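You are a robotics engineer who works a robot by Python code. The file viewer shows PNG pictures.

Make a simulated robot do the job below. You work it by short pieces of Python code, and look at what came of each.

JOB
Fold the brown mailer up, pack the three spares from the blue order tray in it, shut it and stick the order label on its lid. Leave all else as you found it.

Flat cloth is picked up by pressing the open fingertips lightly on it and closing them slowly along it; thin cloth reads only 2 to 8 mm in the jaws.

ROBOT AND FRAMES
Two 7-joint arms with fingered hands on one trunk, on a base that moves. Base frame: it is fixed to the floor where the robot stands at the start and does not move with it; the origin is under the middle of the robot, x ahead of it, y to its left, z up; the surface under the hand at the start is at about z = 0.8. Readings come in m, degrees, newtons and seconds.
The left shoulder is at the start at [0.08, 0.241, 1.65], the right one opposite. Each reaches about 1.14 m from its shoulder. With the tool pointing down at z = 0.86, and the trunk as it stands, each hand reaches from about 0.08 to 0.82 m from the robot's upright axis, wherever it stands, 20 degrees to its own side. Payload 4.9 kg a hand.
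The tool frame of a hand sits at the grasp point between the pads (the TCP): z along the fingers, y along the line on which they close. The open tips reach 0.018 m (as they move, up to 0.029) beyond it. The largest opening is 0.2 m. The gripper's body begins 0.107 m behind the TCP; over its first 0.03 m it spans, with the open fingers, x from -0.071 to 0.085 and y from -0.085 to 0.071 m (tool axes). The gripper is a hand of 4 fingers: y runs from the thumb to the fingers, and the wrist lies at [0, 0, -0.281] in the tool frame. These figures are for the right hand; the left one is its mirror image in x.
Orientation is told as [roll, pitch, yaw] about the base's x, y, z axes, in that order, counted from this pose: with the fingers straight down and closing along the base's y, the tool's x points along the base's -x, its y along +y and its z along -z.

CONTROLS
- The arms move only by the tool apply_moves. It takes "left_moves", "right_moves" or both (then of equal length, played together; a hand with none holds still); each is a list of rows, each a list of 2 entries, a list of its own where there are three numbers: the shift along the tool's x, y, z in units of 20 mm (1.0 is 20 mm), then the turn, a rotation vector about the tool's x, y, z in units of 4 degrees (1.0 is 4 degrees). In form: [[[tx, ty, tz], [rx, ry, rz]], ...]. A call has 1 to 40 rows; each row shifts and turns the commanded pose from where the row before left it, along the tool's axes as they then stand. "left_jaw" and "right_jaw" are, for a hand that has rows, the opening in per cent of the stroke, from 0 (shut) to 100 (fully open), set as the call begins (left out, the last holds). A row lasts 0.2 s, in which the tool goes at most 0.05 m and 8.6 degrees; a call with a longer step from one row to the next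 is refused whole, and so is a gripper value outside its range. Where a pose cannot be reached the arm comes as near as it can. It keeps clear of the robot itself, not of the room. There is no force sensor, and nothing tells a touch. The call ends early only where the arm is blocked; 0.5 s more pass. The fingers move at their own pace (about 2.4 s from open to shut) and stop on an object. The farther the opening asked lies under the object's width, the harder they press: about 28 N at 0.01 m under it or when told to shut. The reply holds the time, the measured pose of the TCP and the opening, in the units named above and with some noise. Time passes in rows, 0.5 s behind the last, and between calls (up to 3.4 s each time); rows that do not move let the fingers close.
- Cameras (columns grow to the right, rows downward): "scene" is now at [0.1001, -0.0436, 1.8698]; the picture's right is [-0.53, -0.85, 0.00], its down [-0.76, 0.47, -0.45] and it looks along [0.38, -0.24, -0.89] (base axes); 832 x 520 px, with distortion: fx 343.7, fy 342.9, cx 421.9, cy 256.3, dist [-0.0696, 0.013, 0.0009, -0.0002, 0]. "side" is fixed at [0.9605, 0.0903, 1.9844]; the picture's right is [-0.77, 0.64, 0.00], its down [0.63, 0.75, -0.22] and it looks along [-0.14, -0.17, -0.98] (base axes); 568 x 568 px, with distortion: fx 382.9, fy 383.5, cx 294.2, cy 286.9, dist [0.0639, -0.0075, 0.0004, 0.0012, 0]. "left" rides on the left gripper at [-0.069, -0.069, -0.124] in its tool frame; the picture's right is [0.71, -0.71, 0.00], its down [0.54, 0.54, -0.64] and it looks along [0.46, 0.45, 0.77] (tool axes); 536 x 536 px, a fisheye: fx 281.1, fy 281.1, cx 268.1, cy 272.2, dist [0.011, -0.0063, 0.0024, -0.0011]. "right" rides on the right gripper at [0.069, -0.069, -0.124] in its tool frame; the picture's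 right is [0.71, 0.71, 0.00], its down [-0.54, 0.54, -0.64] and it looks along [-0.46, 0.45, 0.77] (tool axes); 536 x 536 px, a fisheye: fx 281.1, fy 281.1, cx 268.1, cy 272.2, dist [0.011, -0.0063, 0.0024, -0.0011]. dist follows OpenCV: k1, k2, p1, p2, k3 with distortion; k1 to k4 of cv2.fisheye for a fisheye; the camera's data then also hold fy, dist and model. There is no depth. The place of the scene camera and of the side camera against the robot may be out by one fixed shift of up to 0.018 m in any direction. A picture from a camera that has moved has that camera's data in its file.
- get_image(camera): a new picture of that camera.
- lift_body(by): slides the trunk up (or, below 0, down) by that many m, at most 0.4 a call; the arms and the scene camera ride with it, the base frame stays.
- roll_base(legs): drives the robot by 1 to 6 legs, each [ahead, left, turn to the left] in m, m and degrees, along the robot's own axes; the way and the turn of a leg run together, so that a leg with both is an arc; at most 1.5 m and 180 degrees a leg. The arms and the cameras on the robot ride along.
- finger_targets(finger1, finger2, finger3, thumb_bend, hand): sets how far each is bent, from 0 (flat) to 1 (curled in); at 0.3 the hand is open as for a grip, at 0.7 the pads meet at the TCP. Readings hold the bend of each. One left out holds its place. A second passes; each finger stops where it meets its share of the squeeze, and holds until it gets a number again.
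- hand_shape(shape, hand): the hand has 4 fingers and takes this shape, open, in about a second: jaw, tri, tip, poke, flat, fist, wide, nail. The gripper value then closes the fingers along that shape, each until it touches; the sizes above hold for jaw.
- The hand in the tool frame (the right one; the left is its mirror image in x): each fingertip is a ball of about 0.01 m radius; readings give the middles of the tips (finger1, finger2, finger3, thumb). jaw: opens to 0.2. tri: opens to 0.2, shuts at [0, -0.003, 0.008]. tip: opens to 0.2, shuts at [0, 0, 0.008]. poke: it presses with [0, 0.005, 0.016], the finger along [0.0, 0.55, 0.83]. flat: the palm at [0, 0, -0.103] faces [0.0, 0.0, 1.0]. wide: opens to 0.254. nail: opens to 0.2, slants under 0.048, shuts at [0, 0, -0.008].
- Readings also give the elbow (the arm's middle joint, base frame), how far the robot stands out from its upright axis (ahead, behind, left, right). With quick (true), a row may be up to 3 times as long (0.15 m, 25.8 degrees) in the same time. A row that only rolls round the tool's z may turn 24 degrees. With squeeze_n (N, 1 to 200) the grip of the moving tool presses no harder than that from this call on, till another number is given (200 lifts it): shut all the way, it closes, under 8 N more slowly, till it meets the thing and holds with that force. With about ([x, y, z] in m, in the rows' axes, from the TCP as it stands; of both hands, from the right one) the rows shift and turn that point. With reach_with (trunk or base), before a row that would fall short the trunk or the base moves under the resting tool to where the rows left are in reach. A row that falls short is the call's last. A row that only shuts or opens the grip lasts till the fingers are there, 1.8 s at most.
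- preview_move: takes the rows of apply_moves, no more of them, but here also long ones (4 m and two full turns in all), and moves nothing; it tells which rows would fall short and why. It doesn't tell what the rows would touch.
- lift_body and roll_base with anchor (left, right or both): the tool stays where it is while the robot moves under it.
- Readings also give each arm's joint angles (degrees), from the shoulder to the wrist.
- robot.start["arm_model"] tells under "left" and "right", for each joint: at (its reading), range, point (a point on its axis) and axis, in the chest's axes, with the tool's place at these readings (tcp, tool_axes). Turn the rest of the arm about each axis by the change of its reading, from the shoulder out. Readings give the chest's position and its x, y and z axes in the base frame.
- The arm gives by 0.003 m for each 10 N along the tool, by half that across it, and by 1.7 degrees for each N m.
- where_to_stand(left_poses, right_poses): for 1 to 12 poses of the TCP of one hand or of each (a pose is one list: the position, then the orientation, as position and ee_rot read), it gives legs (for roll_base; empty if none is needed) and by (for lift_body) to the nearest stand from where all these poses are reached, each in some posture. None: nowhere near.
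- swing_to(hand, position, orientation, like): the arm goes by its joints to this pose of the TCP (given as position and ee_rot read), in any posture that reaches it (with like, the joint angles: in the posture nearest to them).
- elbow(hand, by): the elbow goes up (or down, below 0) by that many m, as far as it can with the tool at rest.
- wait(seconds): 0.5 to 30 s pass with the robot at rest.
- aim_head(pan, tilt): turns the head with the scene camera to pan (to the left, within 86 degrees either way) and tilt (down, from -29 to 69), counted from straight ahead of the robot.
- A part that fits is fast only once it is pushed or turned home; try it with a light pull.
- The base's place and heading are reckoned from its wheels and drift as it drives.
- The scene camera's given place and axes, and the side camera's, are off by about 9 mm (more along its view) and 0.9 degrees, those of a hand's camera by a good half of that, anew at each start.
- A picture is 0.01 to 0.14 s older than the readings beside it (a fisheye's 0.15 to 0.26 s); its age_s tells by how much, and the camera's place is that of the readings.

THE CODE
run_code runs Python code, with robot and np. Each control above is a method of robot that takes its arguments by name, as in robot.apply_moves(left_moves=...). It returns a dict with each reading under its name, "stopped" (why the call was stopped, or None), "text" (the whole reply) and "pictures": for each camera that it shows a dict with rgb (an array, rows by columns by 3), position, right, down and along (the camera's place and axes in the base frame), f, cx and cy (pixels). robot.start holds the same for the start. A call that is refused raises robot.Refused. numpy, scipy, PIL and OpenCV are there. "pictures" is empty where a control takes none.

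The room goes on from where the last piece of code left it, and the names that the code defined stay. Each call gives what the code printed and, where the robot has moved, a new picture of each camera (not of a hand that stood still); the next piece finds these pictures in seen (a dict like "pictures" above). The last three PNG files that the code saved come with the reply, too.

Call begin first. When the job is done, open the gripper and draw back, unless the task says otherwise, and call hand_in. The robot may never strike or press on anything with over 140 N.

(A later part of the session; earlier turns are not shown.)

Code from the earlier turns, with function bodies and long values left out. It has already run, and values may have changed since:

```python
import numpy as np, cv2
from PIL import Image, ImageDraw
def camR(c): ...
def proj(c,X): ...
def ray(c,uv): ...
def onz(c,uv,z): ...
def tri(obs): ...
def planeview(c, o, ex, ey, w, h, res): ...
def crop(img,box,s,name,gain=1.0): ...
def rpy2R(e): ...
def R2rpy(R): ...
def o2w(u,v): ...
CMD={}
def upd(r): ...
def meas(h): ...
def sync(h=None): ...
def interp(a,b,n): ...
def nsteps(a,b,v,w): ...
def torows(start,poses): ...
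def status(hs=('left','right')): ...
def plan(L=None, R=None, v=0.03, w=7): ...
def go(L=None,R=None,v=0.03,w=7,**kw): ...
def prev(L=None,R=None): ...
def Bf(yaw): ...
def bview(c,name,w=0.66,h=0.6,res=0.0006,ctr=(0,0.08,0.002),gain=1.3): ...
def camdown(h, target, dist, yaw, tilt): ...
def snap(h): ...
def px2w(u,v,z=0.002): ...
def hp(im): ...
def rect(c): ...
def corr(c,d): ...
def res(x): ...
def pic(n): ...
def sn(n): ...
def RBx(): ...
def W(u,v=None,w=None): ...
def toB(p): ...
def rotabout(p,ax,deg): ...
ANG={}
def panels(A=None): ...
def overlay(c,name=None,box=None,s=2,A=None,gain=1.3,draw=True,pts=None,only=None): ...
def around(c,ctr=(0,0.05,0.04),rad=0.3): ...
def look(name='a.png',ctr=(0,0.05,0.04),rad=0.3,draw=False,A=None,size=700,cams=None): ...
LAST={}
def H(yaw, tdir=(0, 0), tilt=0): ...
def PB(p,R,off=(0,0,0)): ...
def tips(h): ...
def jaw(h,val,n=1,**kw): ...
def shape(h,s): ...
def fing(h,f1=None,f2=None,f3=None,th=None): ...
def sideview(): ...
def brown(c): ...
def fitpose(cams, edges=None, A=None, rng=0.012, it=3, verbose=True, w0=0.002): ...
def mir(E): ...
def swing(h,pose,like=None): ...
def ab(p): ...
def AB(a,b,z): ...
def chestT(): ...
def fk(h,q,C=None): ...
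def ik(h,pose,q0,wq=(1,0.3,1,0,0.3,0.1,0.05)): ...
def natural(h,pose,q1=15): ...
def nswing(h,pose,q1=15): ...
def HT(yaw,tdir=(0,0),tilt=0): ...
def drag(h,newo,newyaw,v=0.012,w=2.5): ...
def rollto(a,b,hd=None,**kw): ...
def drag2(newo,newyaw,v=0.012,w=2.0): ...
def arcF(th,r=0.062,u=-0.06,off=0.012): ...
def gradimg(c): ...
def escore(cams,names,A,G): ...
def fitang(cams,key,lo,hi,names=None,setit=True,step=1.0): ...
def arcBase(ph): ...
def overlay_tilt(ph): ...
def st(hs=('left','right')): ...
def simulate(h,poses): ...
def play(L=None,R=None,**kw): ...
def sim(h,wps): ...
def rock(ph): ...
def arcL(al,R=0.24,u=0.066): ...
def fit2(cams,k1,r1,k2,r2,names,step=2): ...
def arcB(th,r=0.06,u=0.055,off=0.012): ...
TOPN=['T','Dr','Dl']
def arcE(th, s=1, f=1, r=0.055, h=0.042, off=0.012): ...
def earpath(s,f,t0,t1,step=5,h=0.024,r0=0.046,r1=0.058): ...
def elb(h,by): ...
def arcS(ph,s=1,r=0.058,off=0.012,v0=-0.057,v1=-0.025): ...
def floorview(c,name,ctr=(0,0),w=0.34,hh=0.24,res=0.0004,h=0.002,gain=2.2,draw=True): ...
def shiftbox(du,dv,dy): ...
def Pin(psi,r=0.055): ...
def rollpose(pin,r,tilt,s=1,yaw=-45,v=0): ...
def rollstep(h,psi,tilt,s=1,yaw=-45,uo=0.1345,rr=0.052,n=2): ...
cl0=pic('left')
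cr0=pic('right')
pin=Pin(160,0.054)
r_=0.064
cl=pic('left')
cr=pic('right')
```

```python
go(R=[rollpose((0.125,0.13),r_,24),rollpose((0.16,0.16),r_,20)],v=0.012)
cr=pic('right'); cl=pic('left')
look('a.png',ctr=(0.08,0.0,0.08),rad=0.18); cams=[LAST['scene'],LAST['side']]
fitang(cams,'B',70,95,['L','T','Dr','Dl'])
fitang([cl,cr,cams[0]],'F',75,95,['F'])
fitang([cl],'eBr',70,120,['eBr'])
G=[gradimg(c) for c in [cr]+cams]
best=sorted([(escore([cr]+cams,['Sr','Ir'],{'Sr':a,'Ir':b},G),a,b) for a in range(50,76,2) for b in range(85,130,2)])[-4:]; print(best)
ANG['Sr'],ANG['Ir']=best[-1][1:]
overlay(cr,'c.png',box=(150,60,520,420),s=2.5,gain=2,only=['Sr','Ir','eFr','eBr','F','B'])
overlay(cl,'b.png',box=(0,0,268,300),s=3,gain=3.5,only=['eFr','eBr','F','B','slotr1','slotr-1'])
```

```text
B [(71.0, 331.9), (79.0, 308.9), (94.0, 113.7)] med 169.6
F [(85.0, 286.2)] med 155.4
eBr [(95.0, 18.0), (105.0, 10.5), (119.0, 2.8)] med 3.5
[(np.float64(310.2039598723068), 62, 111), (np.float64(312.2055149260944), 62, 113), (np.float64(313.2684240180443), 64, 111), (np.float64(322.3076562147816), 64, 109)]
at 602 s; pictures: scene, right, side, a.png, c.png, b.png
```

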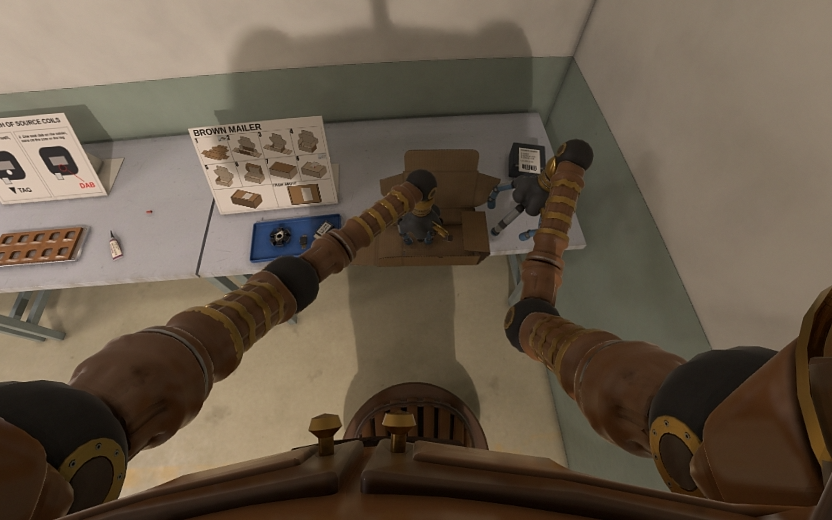

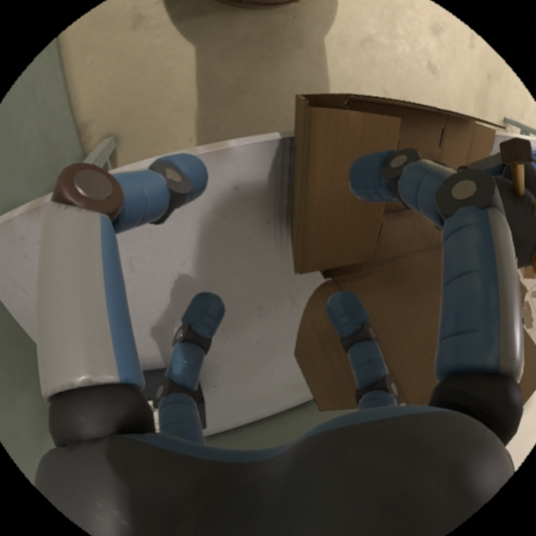

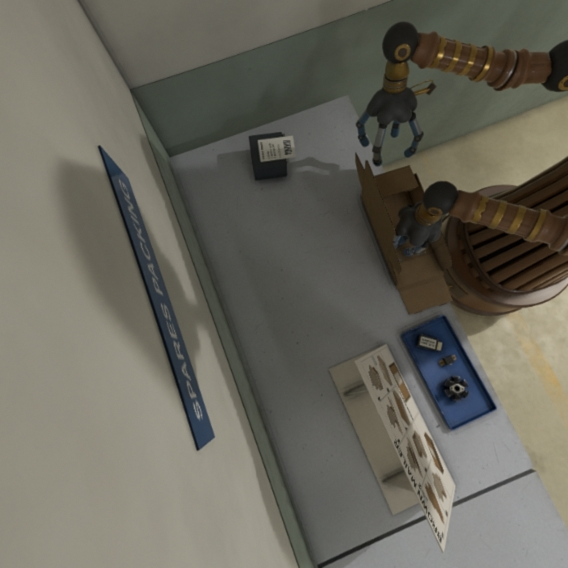

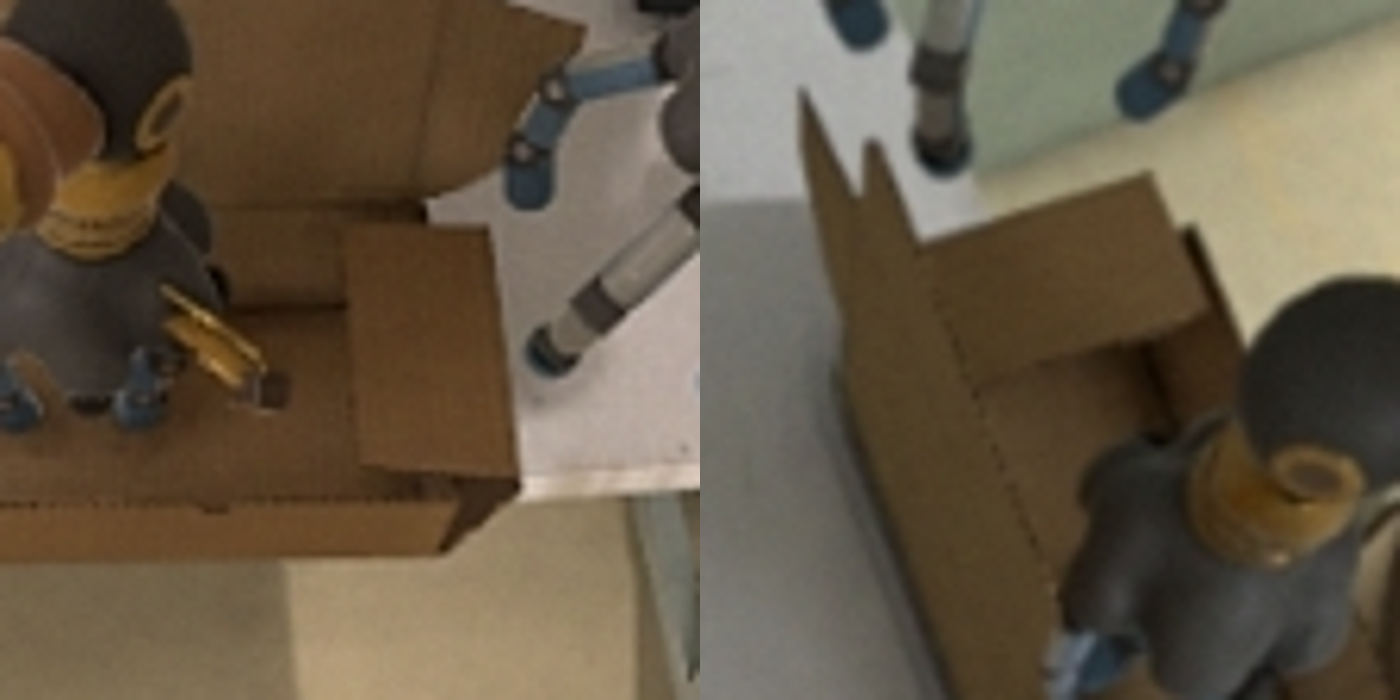

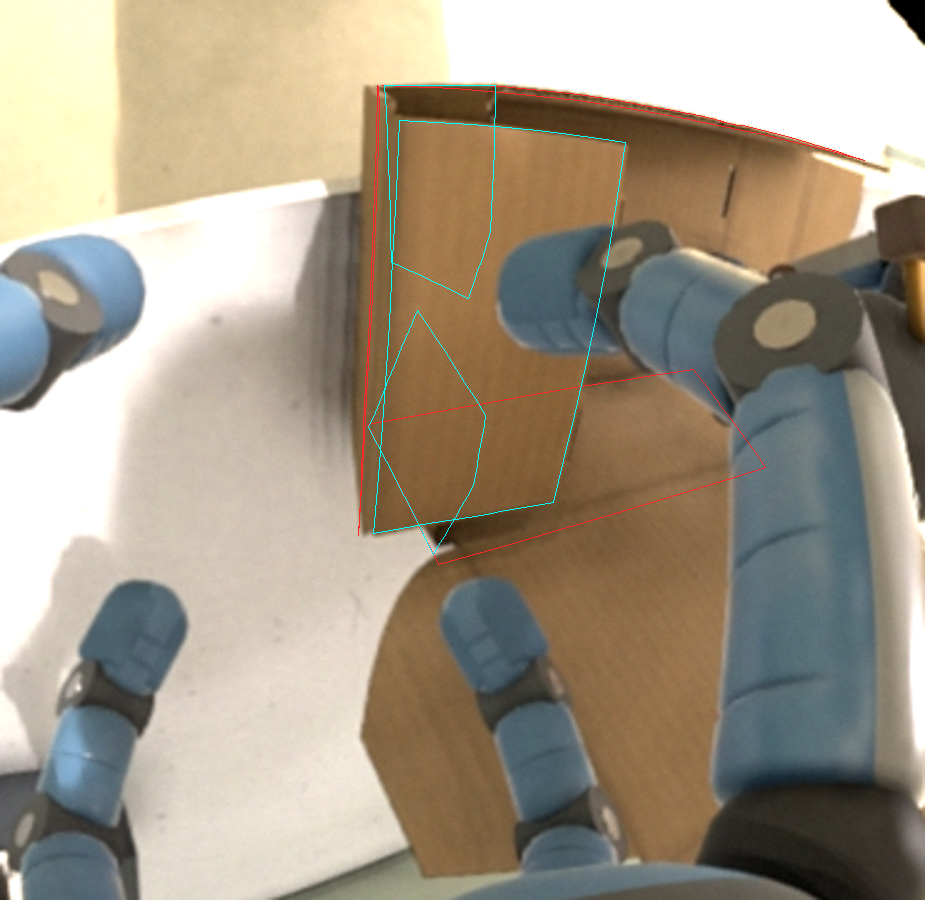

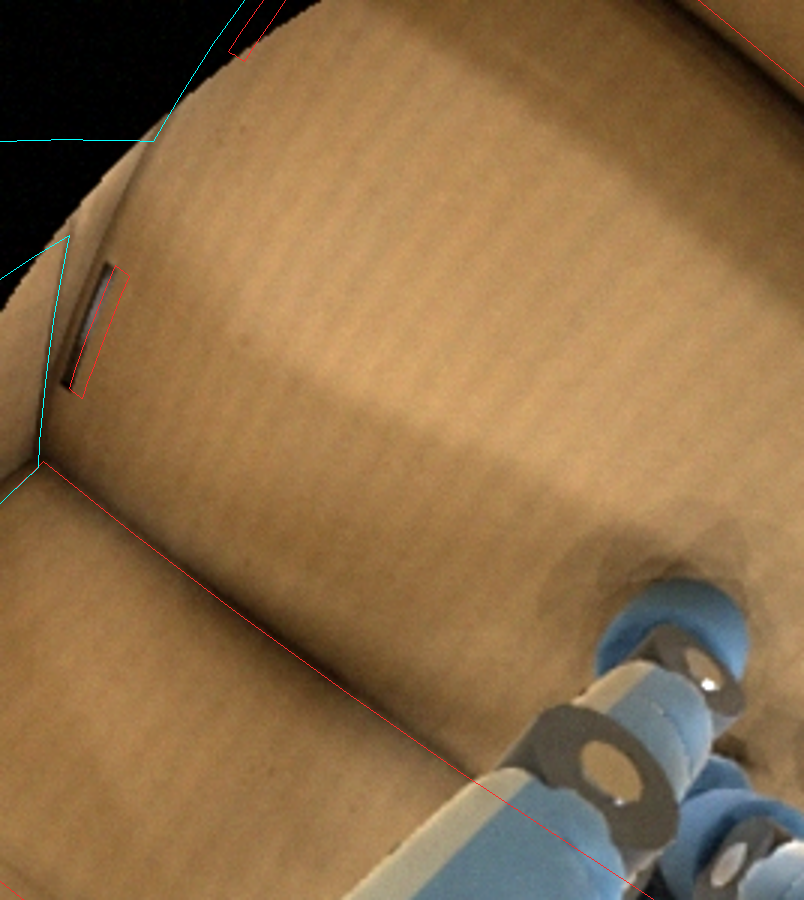

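```python
ANG['B']=80; ANG['eBr']=87
cs=[cr0,cl0]; G=[gradimg(c) for c in cs]
best=sorted([(round(escore(cs,['Sr','Ir'],{'Sr':a,'Ir':b},G),1),a,b) for a in range(80,101,1) for b in range(110,160,2)])[-6:]; print(best)
A={'Sr':best[-1][1],'Ir':best[-1][2]}
overlay(cr0,'c.png',box=(150,60,450,420),s=3,gain=2.5,A=A,only=['Sr','Ir','eFr','eBr','F','B'])
overlay(cl0,'b.png',box=(0,0,268,300),s=3,gain=3.5,A=A,only=['Ir','eFr','eBr','F','B','slotr1','slotr-1'])
overlay(cr0,'a.png',box=(205,80,305,160),s=10,gain=2.5,draw=False)
```

```text
[(np.float64(83.3), 82, 134), (np.float64(86.3), 86, 126), (np.float64(88.4), 86, 128), (np.float64(91.9), 86, 132), (np.float64(93.7), 86, 130), (np.float64(95.7), 86, 134)]
at 602 s; pictures: c.png, b.png, a.png
```

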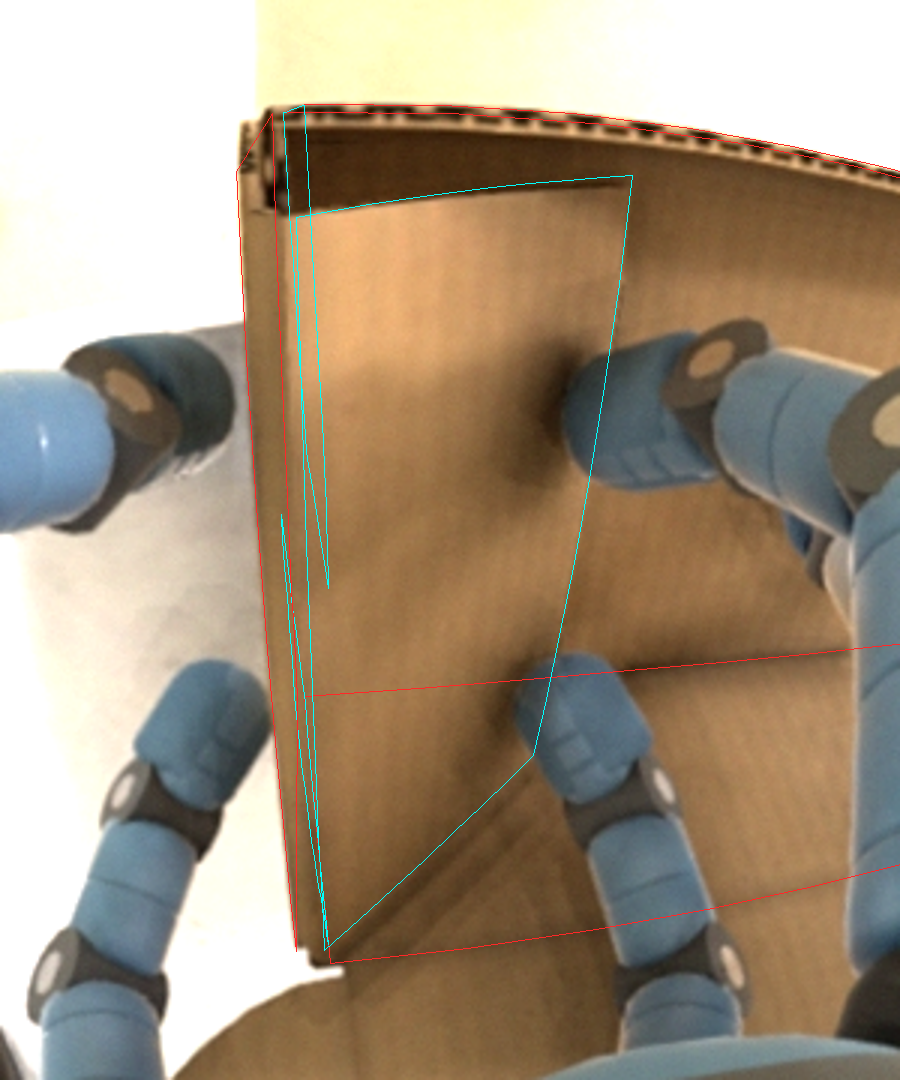

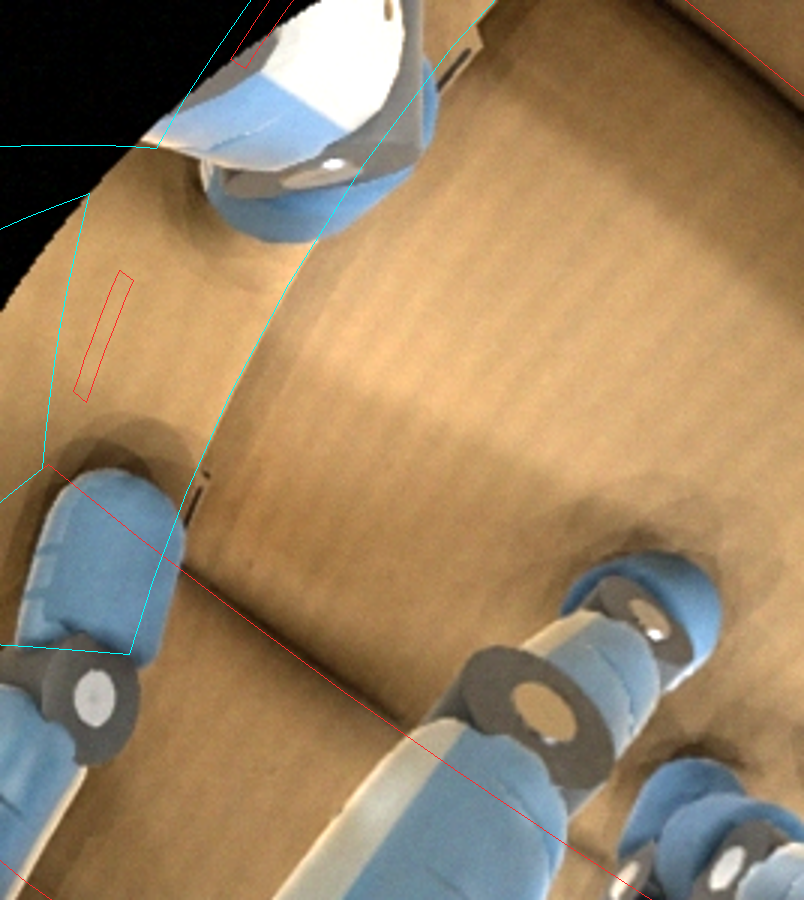

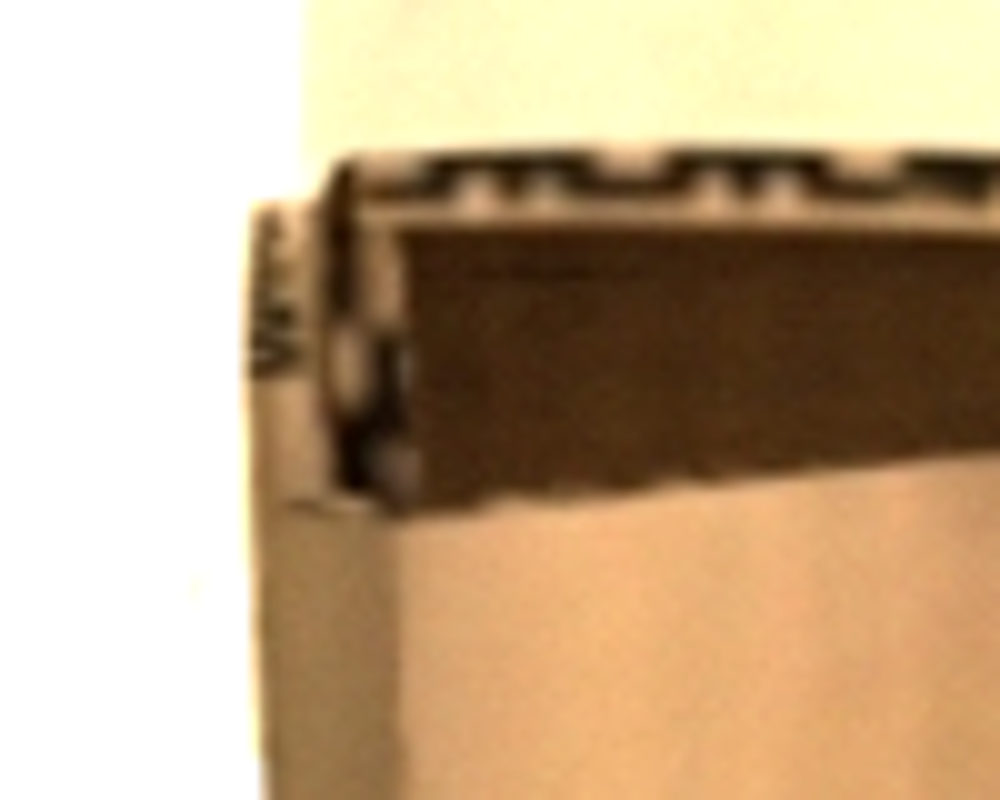

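```python
CAMO={'right':np.array([0.069,-0.069,-0.124]),'left':np.array([-0.069,-0.069,-0.124])}
def campose(h,pos,az,tilt):
    # camera at pos (box coords), hand beyond it in azimuth az (deg, 0=+v, positive to the left), tilt of the tool
    d=(-np.sin(np.radians(az)),np.cos(np.radians(az)))
    R=H((-45 if h=='right' else -135)+az,d,tilt); return PB(pos,R,CAMO[h])
po=campose('right',(0.175,-0.19,0.105),-35,38); print(toB(po[0]))
mid=campose('right',(0.20,-0.22,0.2),-35,30)
sim('right',[mid,po])
go(R=[rollpose((0.19,0.17),r_,15,v=-0.06)],right_jaw=25)
go(R=[mid,po])
st(['right'])
cr=pic('right')
overlay(cr,'c.png',s=1.5,gain=1.8,only=['Sr','Ir','eFr','eBr','F','B'])
uv=proj(cr,W(0.15,-0.079,0.075)); print(uv)
overlay(cr,'a.png',box=(int(uv[0])-70,int(uv[1])-50,int(uv[0])+70,int(uv[1])+50),s=8,gain=2.5,draw=False)
```

```text
[ 0.26289296 -0.06447585  0.06736337]
[  -5   15   27   93   10 -106  -56] elb [-0.04 -0.05  1.14] wr [ 0.33 -0.21  1.22] 0.0
[  -8    9   27  100    8 -101  -49] elb [-0.08 -0.04  1.13] wr [ 0.29 -0.2   1.22] 0.0
[-10   4  27 106   6 -95 -42] elb [-0.13 -0.05  1.12] wr [ 0.26 -0.18  1.22] 0.0
[-12  -2  25 111   2 -89 -33] elb [-0.17 -0.05  1.12] wr [ 0.22 -0.16  1.21] 0.0
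[-13  -7  23 114  -4 -84 -24] elb [-0.21 -0.06  1.12] wr [ 0.19 -0.14  1.2 ] 0.0
[-15 -11  21 116 -11 -79 -14] elb [-0.24 -0.06  1.12] wr [ 0.17 -0.11  1.19] 0.0
[-15 -12  19 111 -14 -73 -10] elb [-0.24 -0.06  1.12] wr [ 0.17 -0.1   1.16] 0.0
[-16 -11  18 107 -18 -68  -6] elb [-0.24 -0.06  1.12] wr [ 0.18 -0.09  1.12] 0.0
[-17 -11  17 102 -22 -62  -2] elb [-0.23 -0.06  1.12] wr [ 0.18 -0.08  1.09] 0.0
[-17 -11  17 102 -22 -62  -2] elb [-0.23 -0.06  1.12] wr [ 0.18 -0.08  1.09] 0.0
R tcpB [ 0.2614 -0.0644  0.0685] err [-1.5  0.   1.1] [ 0.2 -0.2 -0.1] w 0.0507 q [-12 -11  14 102 -22 -62  -3] elb ab [-0.23 -0.05  1.12]
   tips [[234, -62, 47], [255, -31, 77], [296, -59, 78], [273, -91, 46]] [0.6, 0.6, 0.6, 0.6]
[508.64575905 230.55807801]
at 607 s; pictures: scene, right, side, c.png, a.png
```

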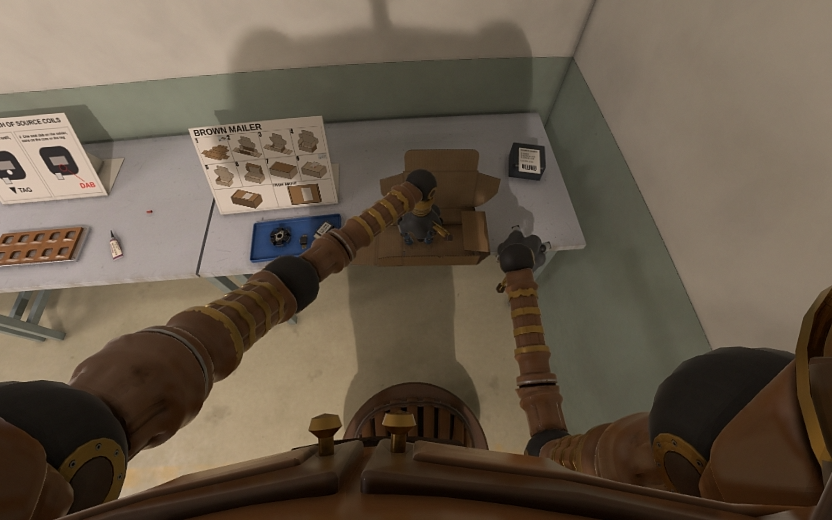

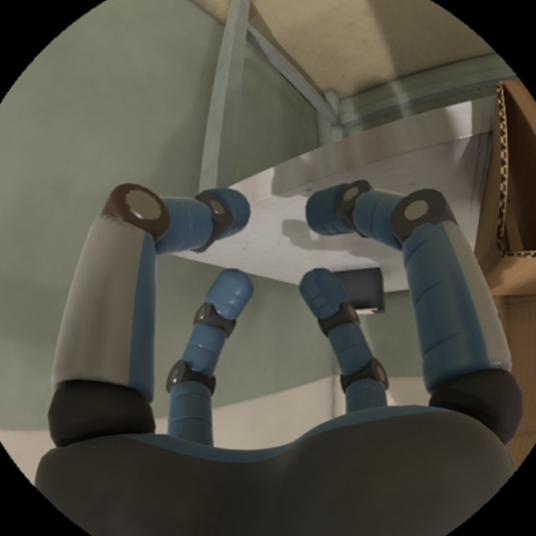

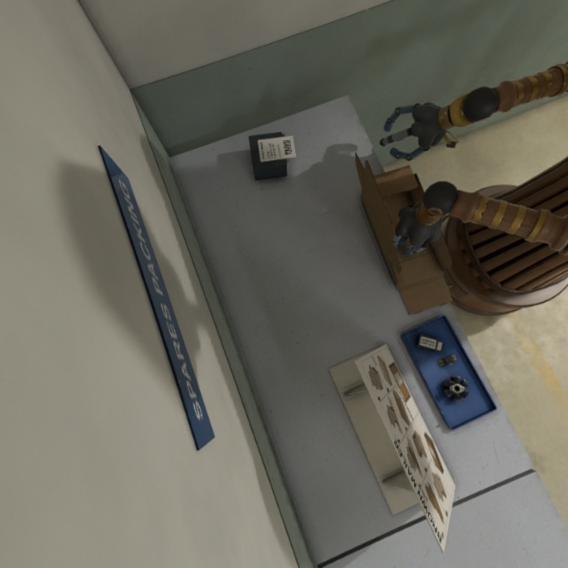

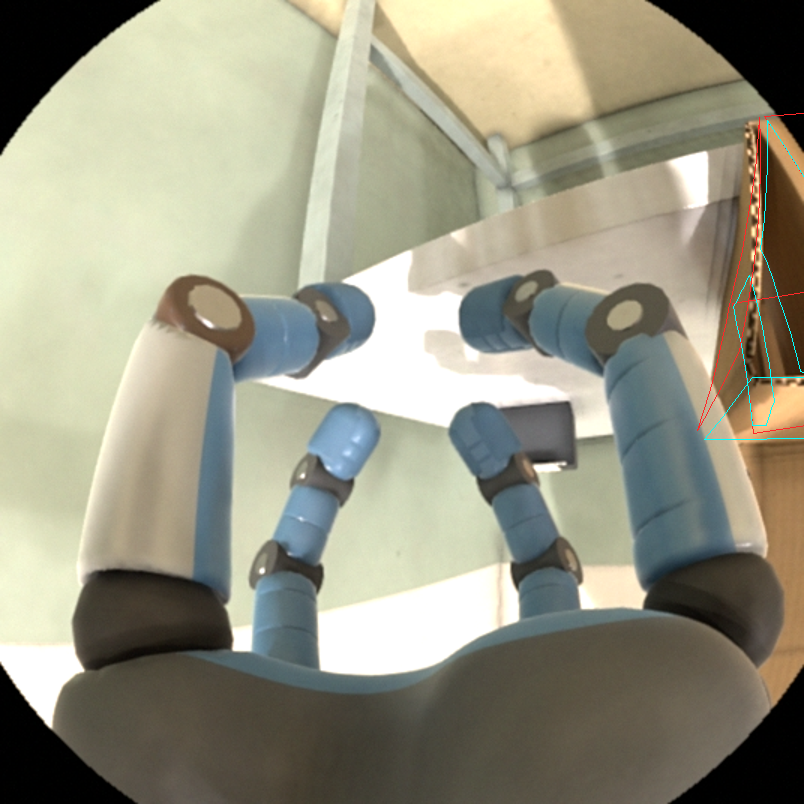

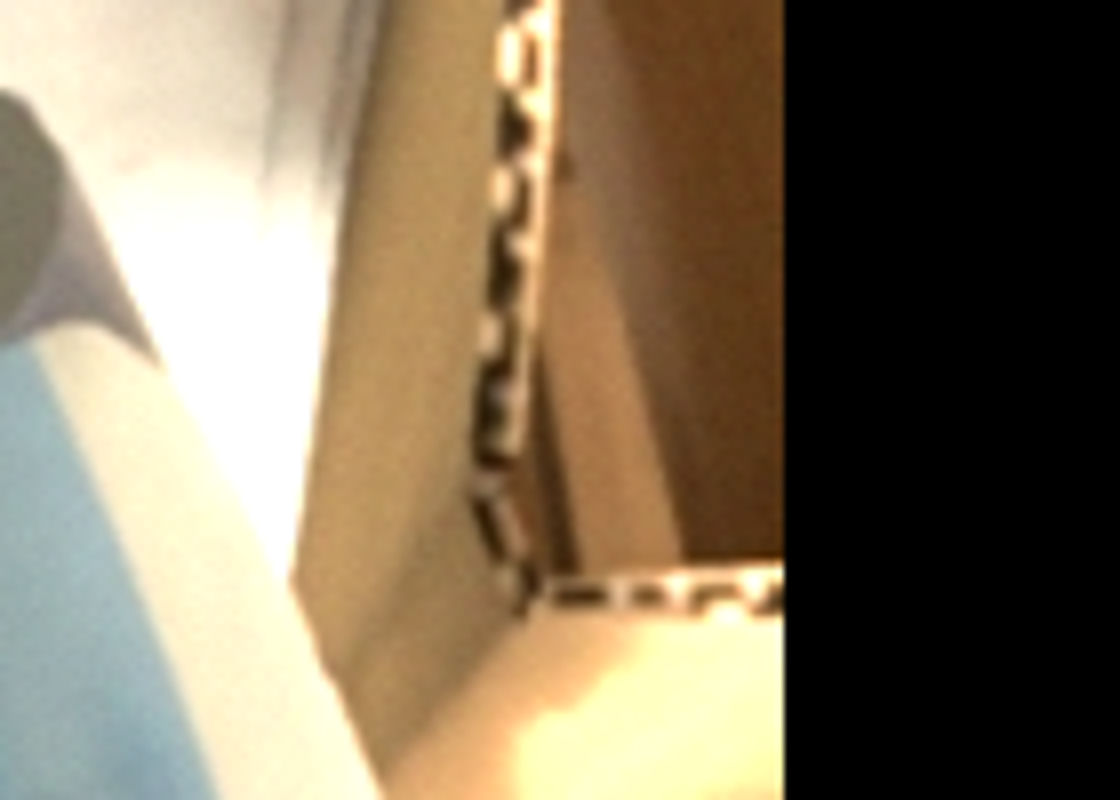

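```python
Rb=RBx()
im=planeview(cr,W(0.15,-0.075,0.065),Rb[:,0],-Rb[:,2],0.07,0.06,0.00007); Image.fromarray(np.clip(im*1.8,0,255).astype(np.uint8)).save('a.png')
po=campose('right',(0.15,-0.20,0.125),-15,36); print(toB(po[0]))
```

```text
[ 0.18929646 -0.05334363  0.08203841]
at 607 s; pictures: a.png
```

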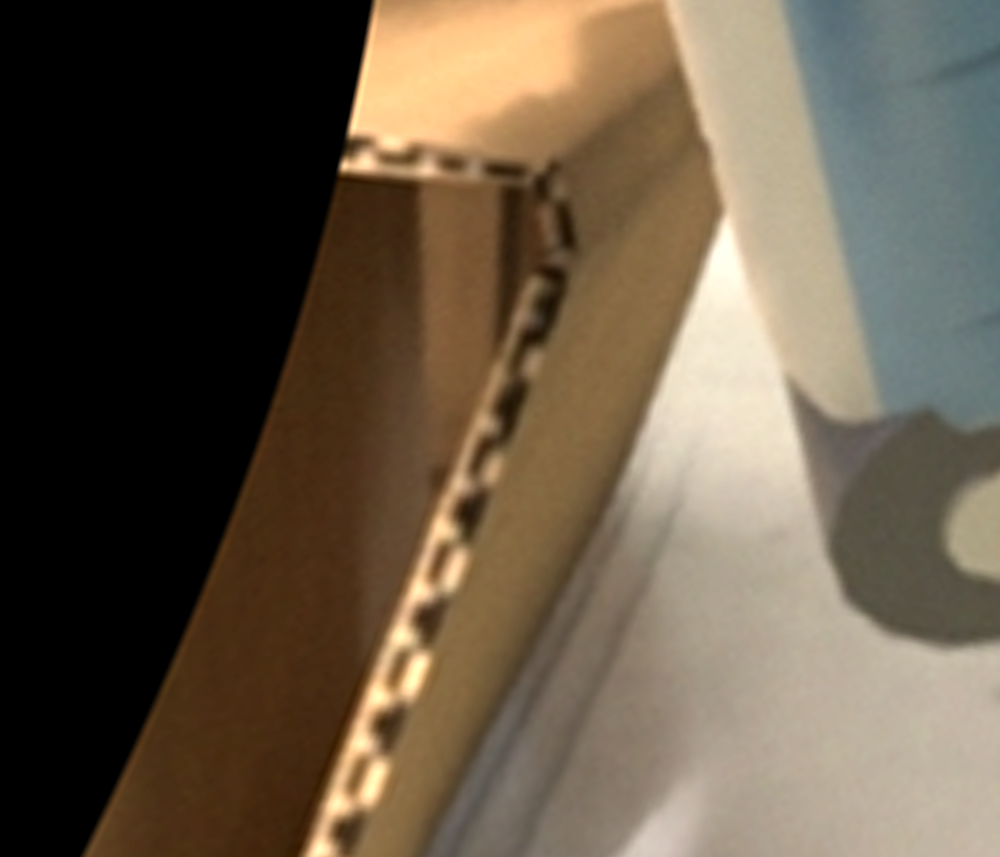

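```python
shiftbox(0.002,0,0)
go(R=[campose('right',(0.20,-0.20,0.19),-25,25),rollpose((0.19,0.125),0.018,30,v=-0.05)],right_jaw=8)
go(R=[rollpose((0.165,0.112),0.018,30),rollpose((0.160,0.096),0.018,30)],v=0.012)
st(['right'])
go(R=[rollpose((0.14,0.0995),0.018,30),rollpose((0.125,0.102),0.018,30),rollpose((0.1125,0.103),0.018,30)],v=0.006)
st()
cr=pic('right'); overlay(cr,'c.png',box=(120,40,480,400),s=2.5,gain=2.2,draw=False)
look('a.png',ctr=(0.08,0.0,0.08),rad=0.18)
```

```text
{'o': array([ 0.40066901, -0.05808833,  0.8       ]), 'yaw': np.float64(-21.802118552868603)} [0.39912822 0.06787174 0.8       ]
R tcpB [ 0.1741 -0.      0.0959] err [-1.  -0.  -0.7] [ 0.2 -0.2  0.1] w 0.0164 q [  -1   21   28   74   18 -104  -65] elb ab [-0.   -0.06  1.16]
   tips [[160, -13, 96], [159, 12, 96], [181, 12, 83], [181, -14, 83]] [0.67, 0.67, 0.67, 0.67]
L tcpB [-0.0618  0.0048  0.0325] err [0.2 2.8 7.5] [0.6 1.  0.1] w 0.0 q [  0  36 -55  56  28 -80  42] elb ab [0.11 0.4  1.22]
   tips [[-37, 10, 14], [-61, 39, 13], [-100, 7, 14], [-61, 31, 42]] [0.59, 0.57, 0.55, 0.76]
R tcpB [0.1257 0.0002 0.1019] err [-1.8  0.2 -1.7] [ 0.3 -0.4  0. ] w 0.0155 q [  -6   19   27   77   20 -102  -59] elb ab [-0.01 -0.04  1.15]
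   tips [[111, -12, 102], [111, 13, 102], [133, 13, 87], [133, -13, 89]] [0.67, 0.67, 0.66, 0.67]
at 615 s; pictures: scene, right, side, c.png, a.png
```

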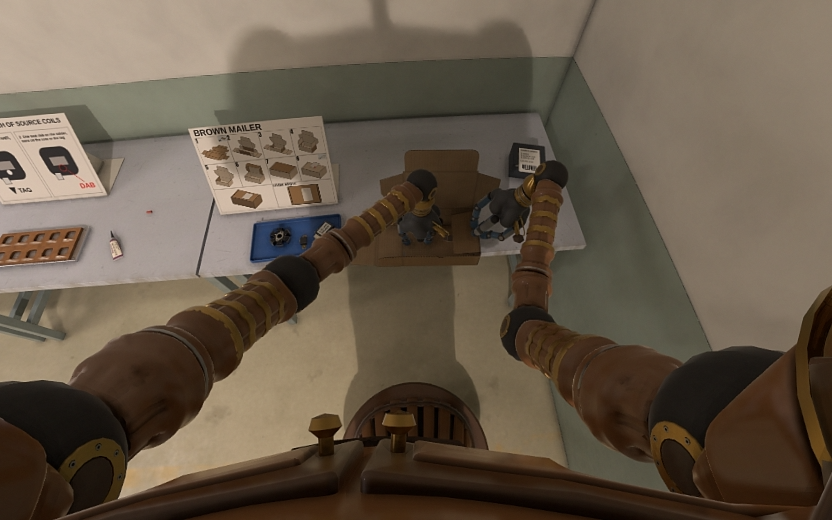

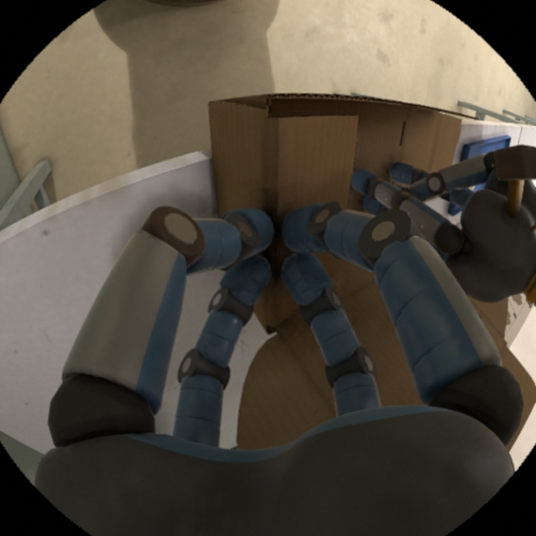

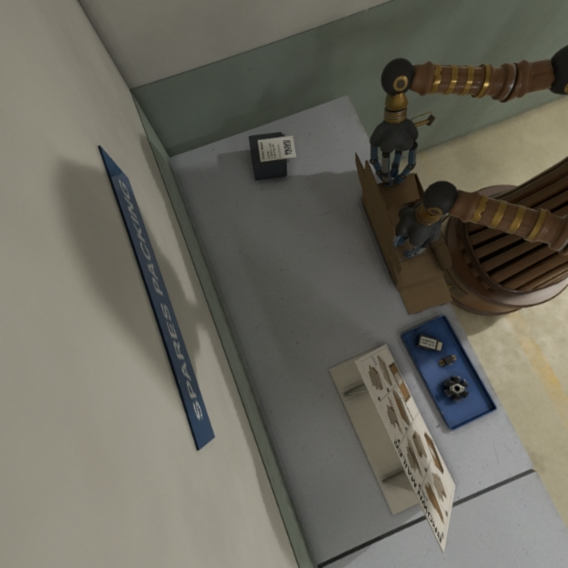

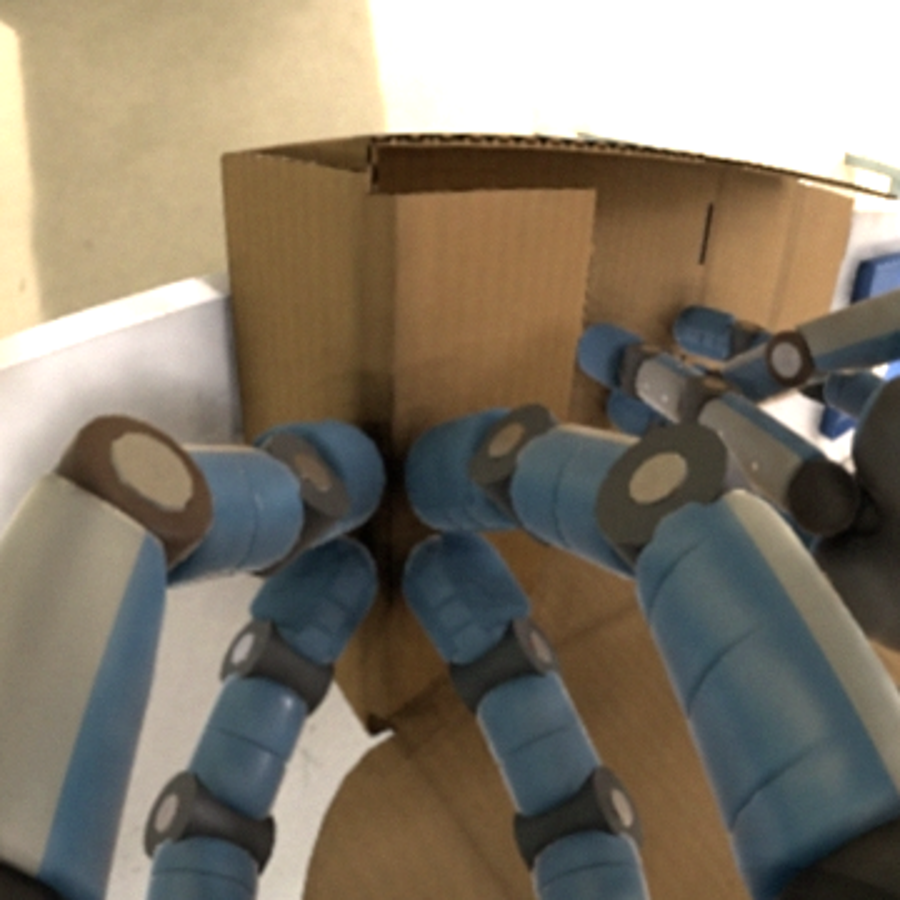

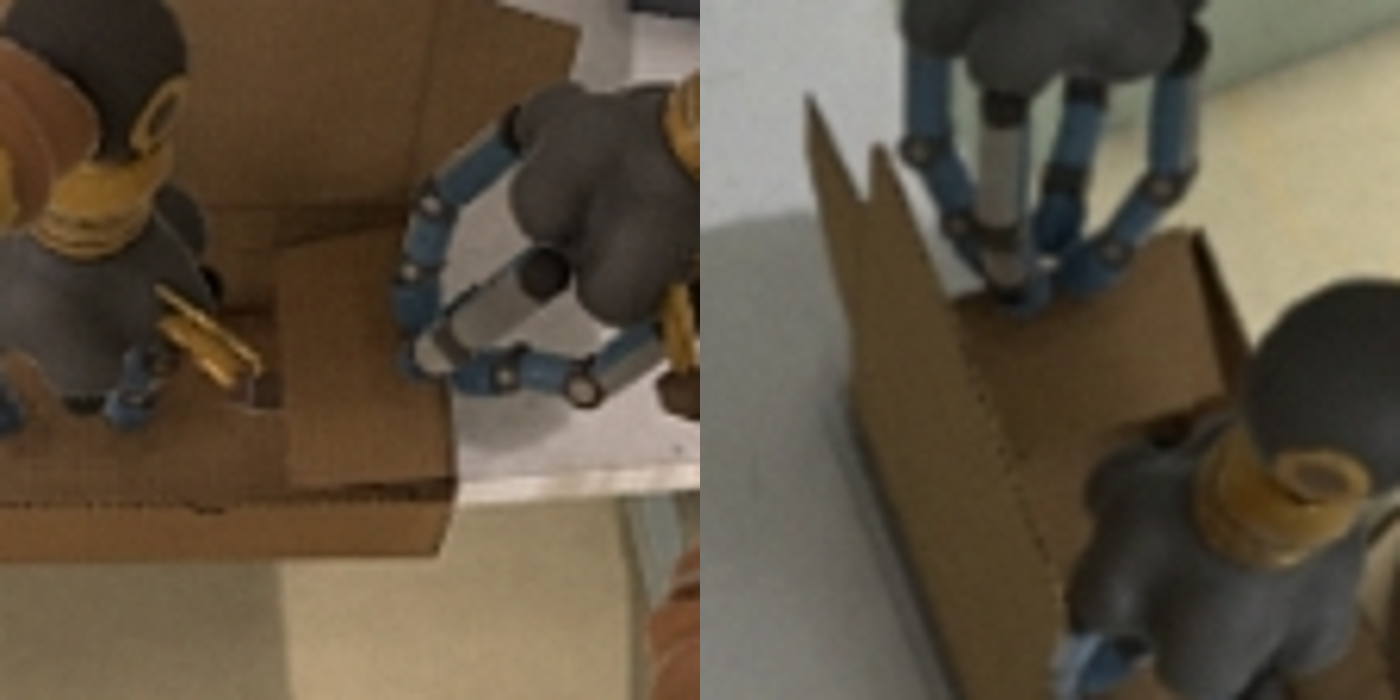

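```python
ims=[]
for hh_ in (0.098,0.094,0.090):
    go(R=[rollpose((0.1115,hh_),0.018,28)],v=0.003); st(['right'])
    cr=pic('right'); ANG['Sr']=90; fitang([cr,pic('scene')],'Ir',100,170,['Ir'],step=2)
    ims.append(overlay(cr,None,box=(180,70,420,350),s=2.2,gain=2.2,only=['Ir']))
Image.fromarray(np.hstack(ims)).save('c.png')
look('a.png',ctr=(0.08,0.0,0.08),rad=0.18)
```

```text
R tcpB [ 0.1263 -0.0002  0.0997] err [-0.2 -0.2  0.6] [ 0.3 -0.1 -0.1] w 0.0161 q [  -6   19   26   78   19 -102  -58] elb ab [-0.01 -0.04  1.16]
   tips [[112, -13, 99], [111, 13, 98], [133, 12, 88], [134, -14, 87]] [0.67, 0.67, 0.67, 0.67]
Ir [(122.0, 73.3), (150.0, 32.1), (166.0, 30.8)] med 30.7
R tcpB [0.1258 0.0002 0.0965] err [-0.6  0.2  1.4] [ 0.4 -0.1 -0.1] w 0.0162 q [  -6   19   26   78   19 -101  -58] elb ab [-0.01 -0.04  1.16]
   tips [[110, -13, 96], [110, 12, 97], [133, 12, 84], [133, -13, 83]] [0.66, 0.67, 0.67, 0.67]
Ir [(128.0, 80.1), (150.0, 56.0)] med 35.7
R tcpB [0.125  0.0012 0.0941] err [-1.5  1.2  3. ] [ 0.5  0.2 -0. ] w 0.0161 q [  -6   19   26   77   19 -101  -59] elb ab [-0.01 -0.04  1.16]
   tips [[108, -12, 94], [110, 13, 94], [133, 13, 81], [132, -12, 81]] [0.66, 0.67, 0.67, 0.67]
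Ir [(130.0, 84.9), (148.0, 57.1), (166.0, 43.1)] med 37.5
at 618 s; pictures: scene, right, side, c.png, a.png
```

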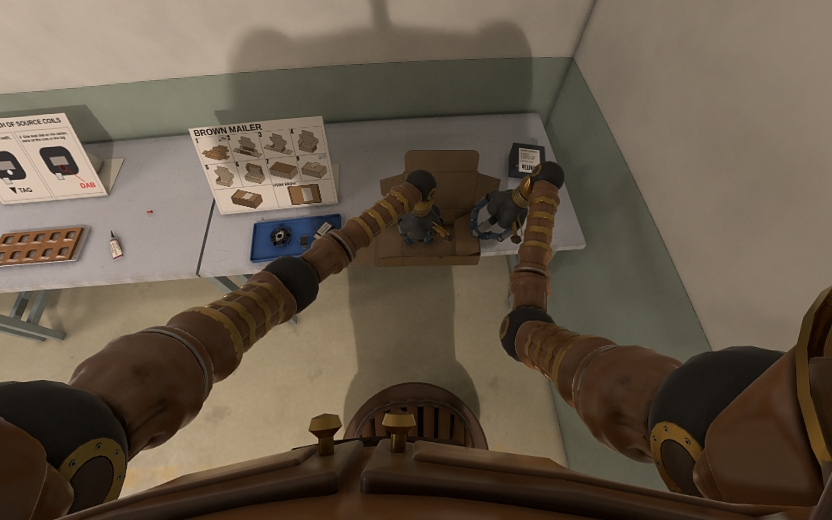

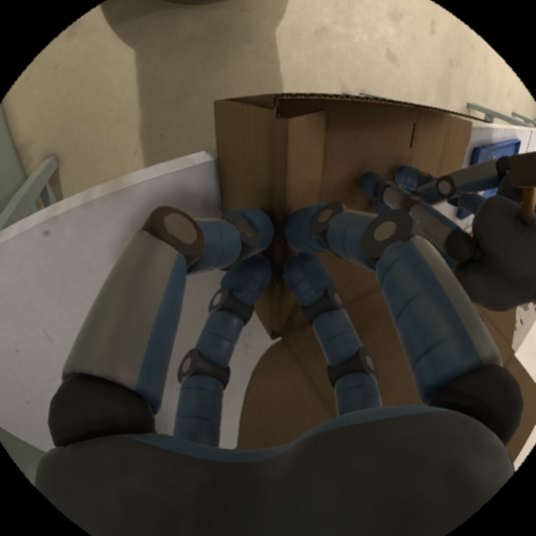

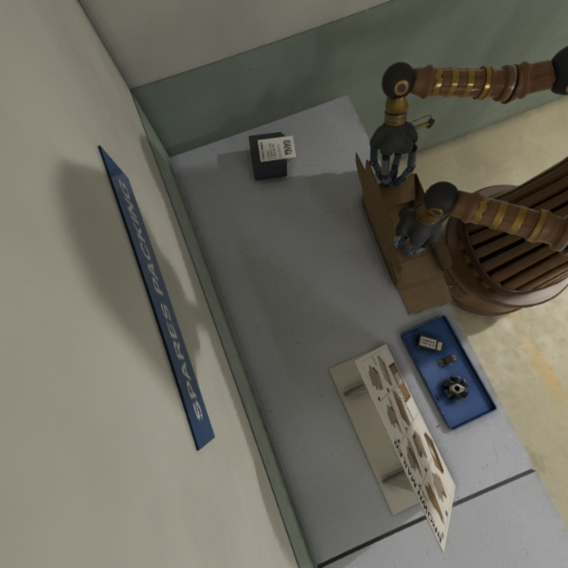

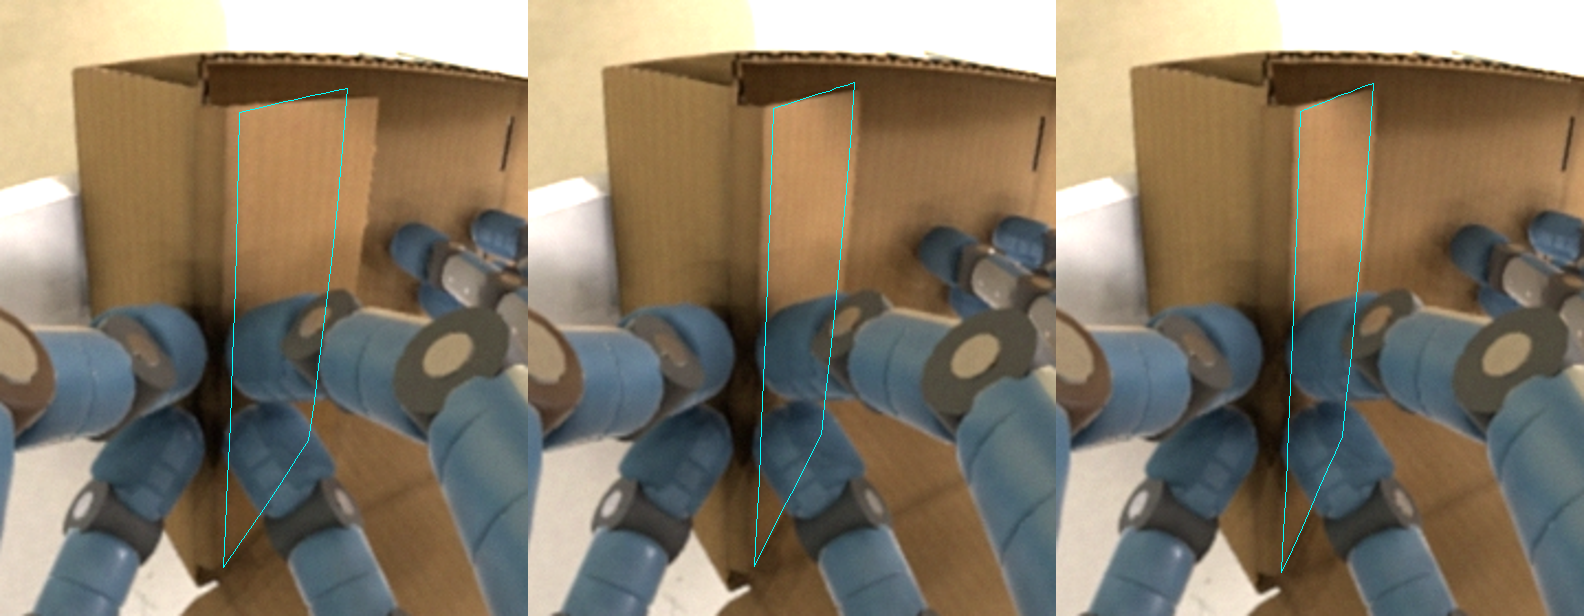

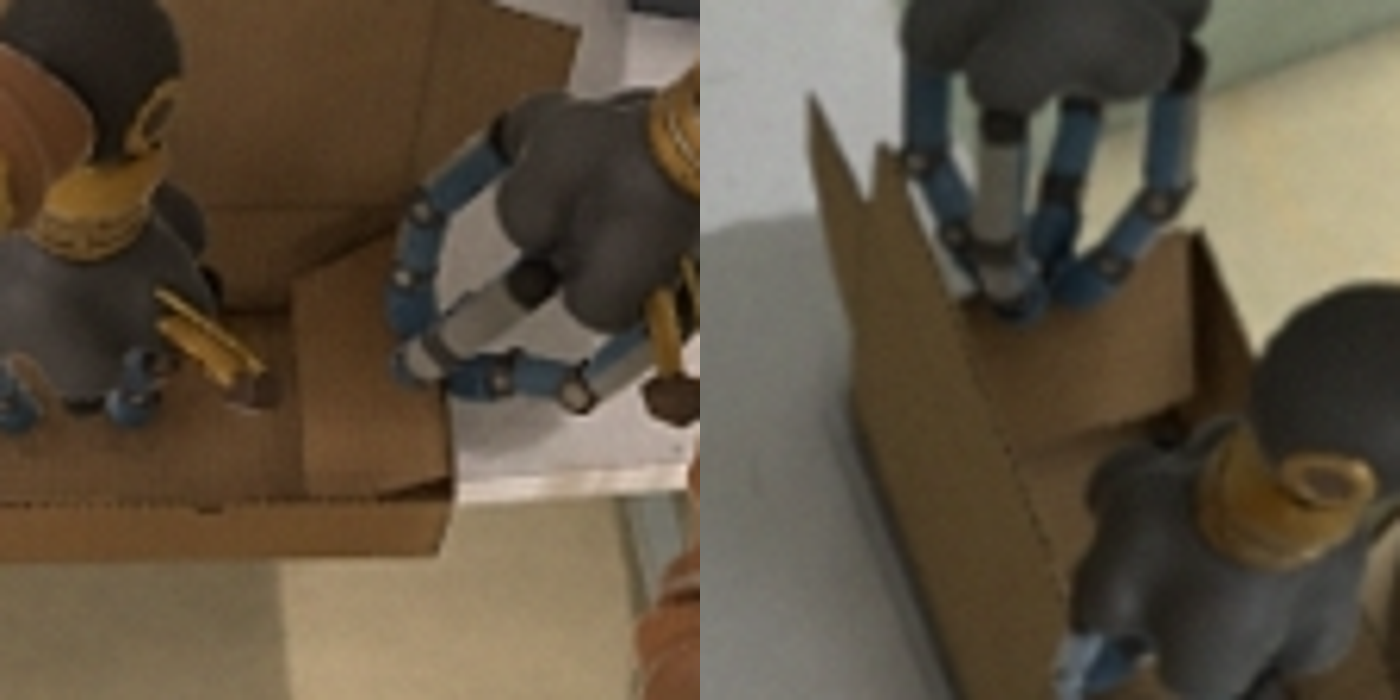

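```python
ims=[]
for uu,hh_ in ((0.113,0.087),(0.114,0.084),(0.115,0.081)):
    go(R=[rollpose((uu,hh_),0.018,26)],v=0.003); st(['right'])
    cr=pic('right'); ANG['Sr']=90; sc_=pic('scene'); fitang([cr,sc_],'Ir',100,170,['Ir'],step=2); fitang([sc_],'B',76,92,TOPN,step=0.5)
    ims.append(overlay(cr,None,box=(180,70,420,350),s=2.2,gain=2.2,only=['Ir']))
Image.fromarray(np.hstack(ims)).save('c.png')
look('a.png',ctr=(0.08,0.0,0.08),rad=0.18)
```

```text
R tcpB [0.1255 0.0009 0.0938] err [-2.5  0.9  5.2] [ 0.2  0.3 -0.2] w 0.0164 q [  -7   19   25   78   18 -101  -58] elb ab [-0.01 -0.04  1.15]
   tips [[110, -12, 94], [109, 14, 93], [134, 14, 81], [133, -13, 81]] [0.66, 0.66, 0.67, 0.67]
Ir [(136.0, 71.1), (152.0, 46.8), (112.0, 35.7)] med 29.1
B [(79.5, 169.5)] med 56.5
R tcpB [0.1268 0.0009 0.0938] err [-2.2  0.9  8.2] [ 0.5  0.3 -0. ] w 0.0159 q [  -6   19   25   77   18 -101  -58] elb ab [-0.01 -0.04  1.16]
   tips [[110, -12, 92], [111, 12, 93], [135, 13, 81], [135, -13, 81]] [0.66, 0.67, 0.67, 0.67]
Ir [(136.0, 63.6), (114.0, 30.2), (170.0, 27.7)] med 24.3
B [(79.5, 169.6)] med 51.2
R tcpB [0.1276 0.0004 0.0941] err [-2.3  0.4 11.5] [ 0.6  0.6 -0.2] w 0.0159 q [  -6   19   26   77   18 -100  -58] elb ab [-0.01 -0.04  1.16]
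   tips [[111, -12, 93], [112, 12, 94], [136, 12, 81], [135, -13, 81]] [0.66, 0.67, 0.67, 0.67]
Ir [(136.0, 58.0), (114.0, 30.8)] med 25.8
B [(79.5, 171.8)] med 52.7
at 620 s; pictures: scene, side, c.png, a.png
```

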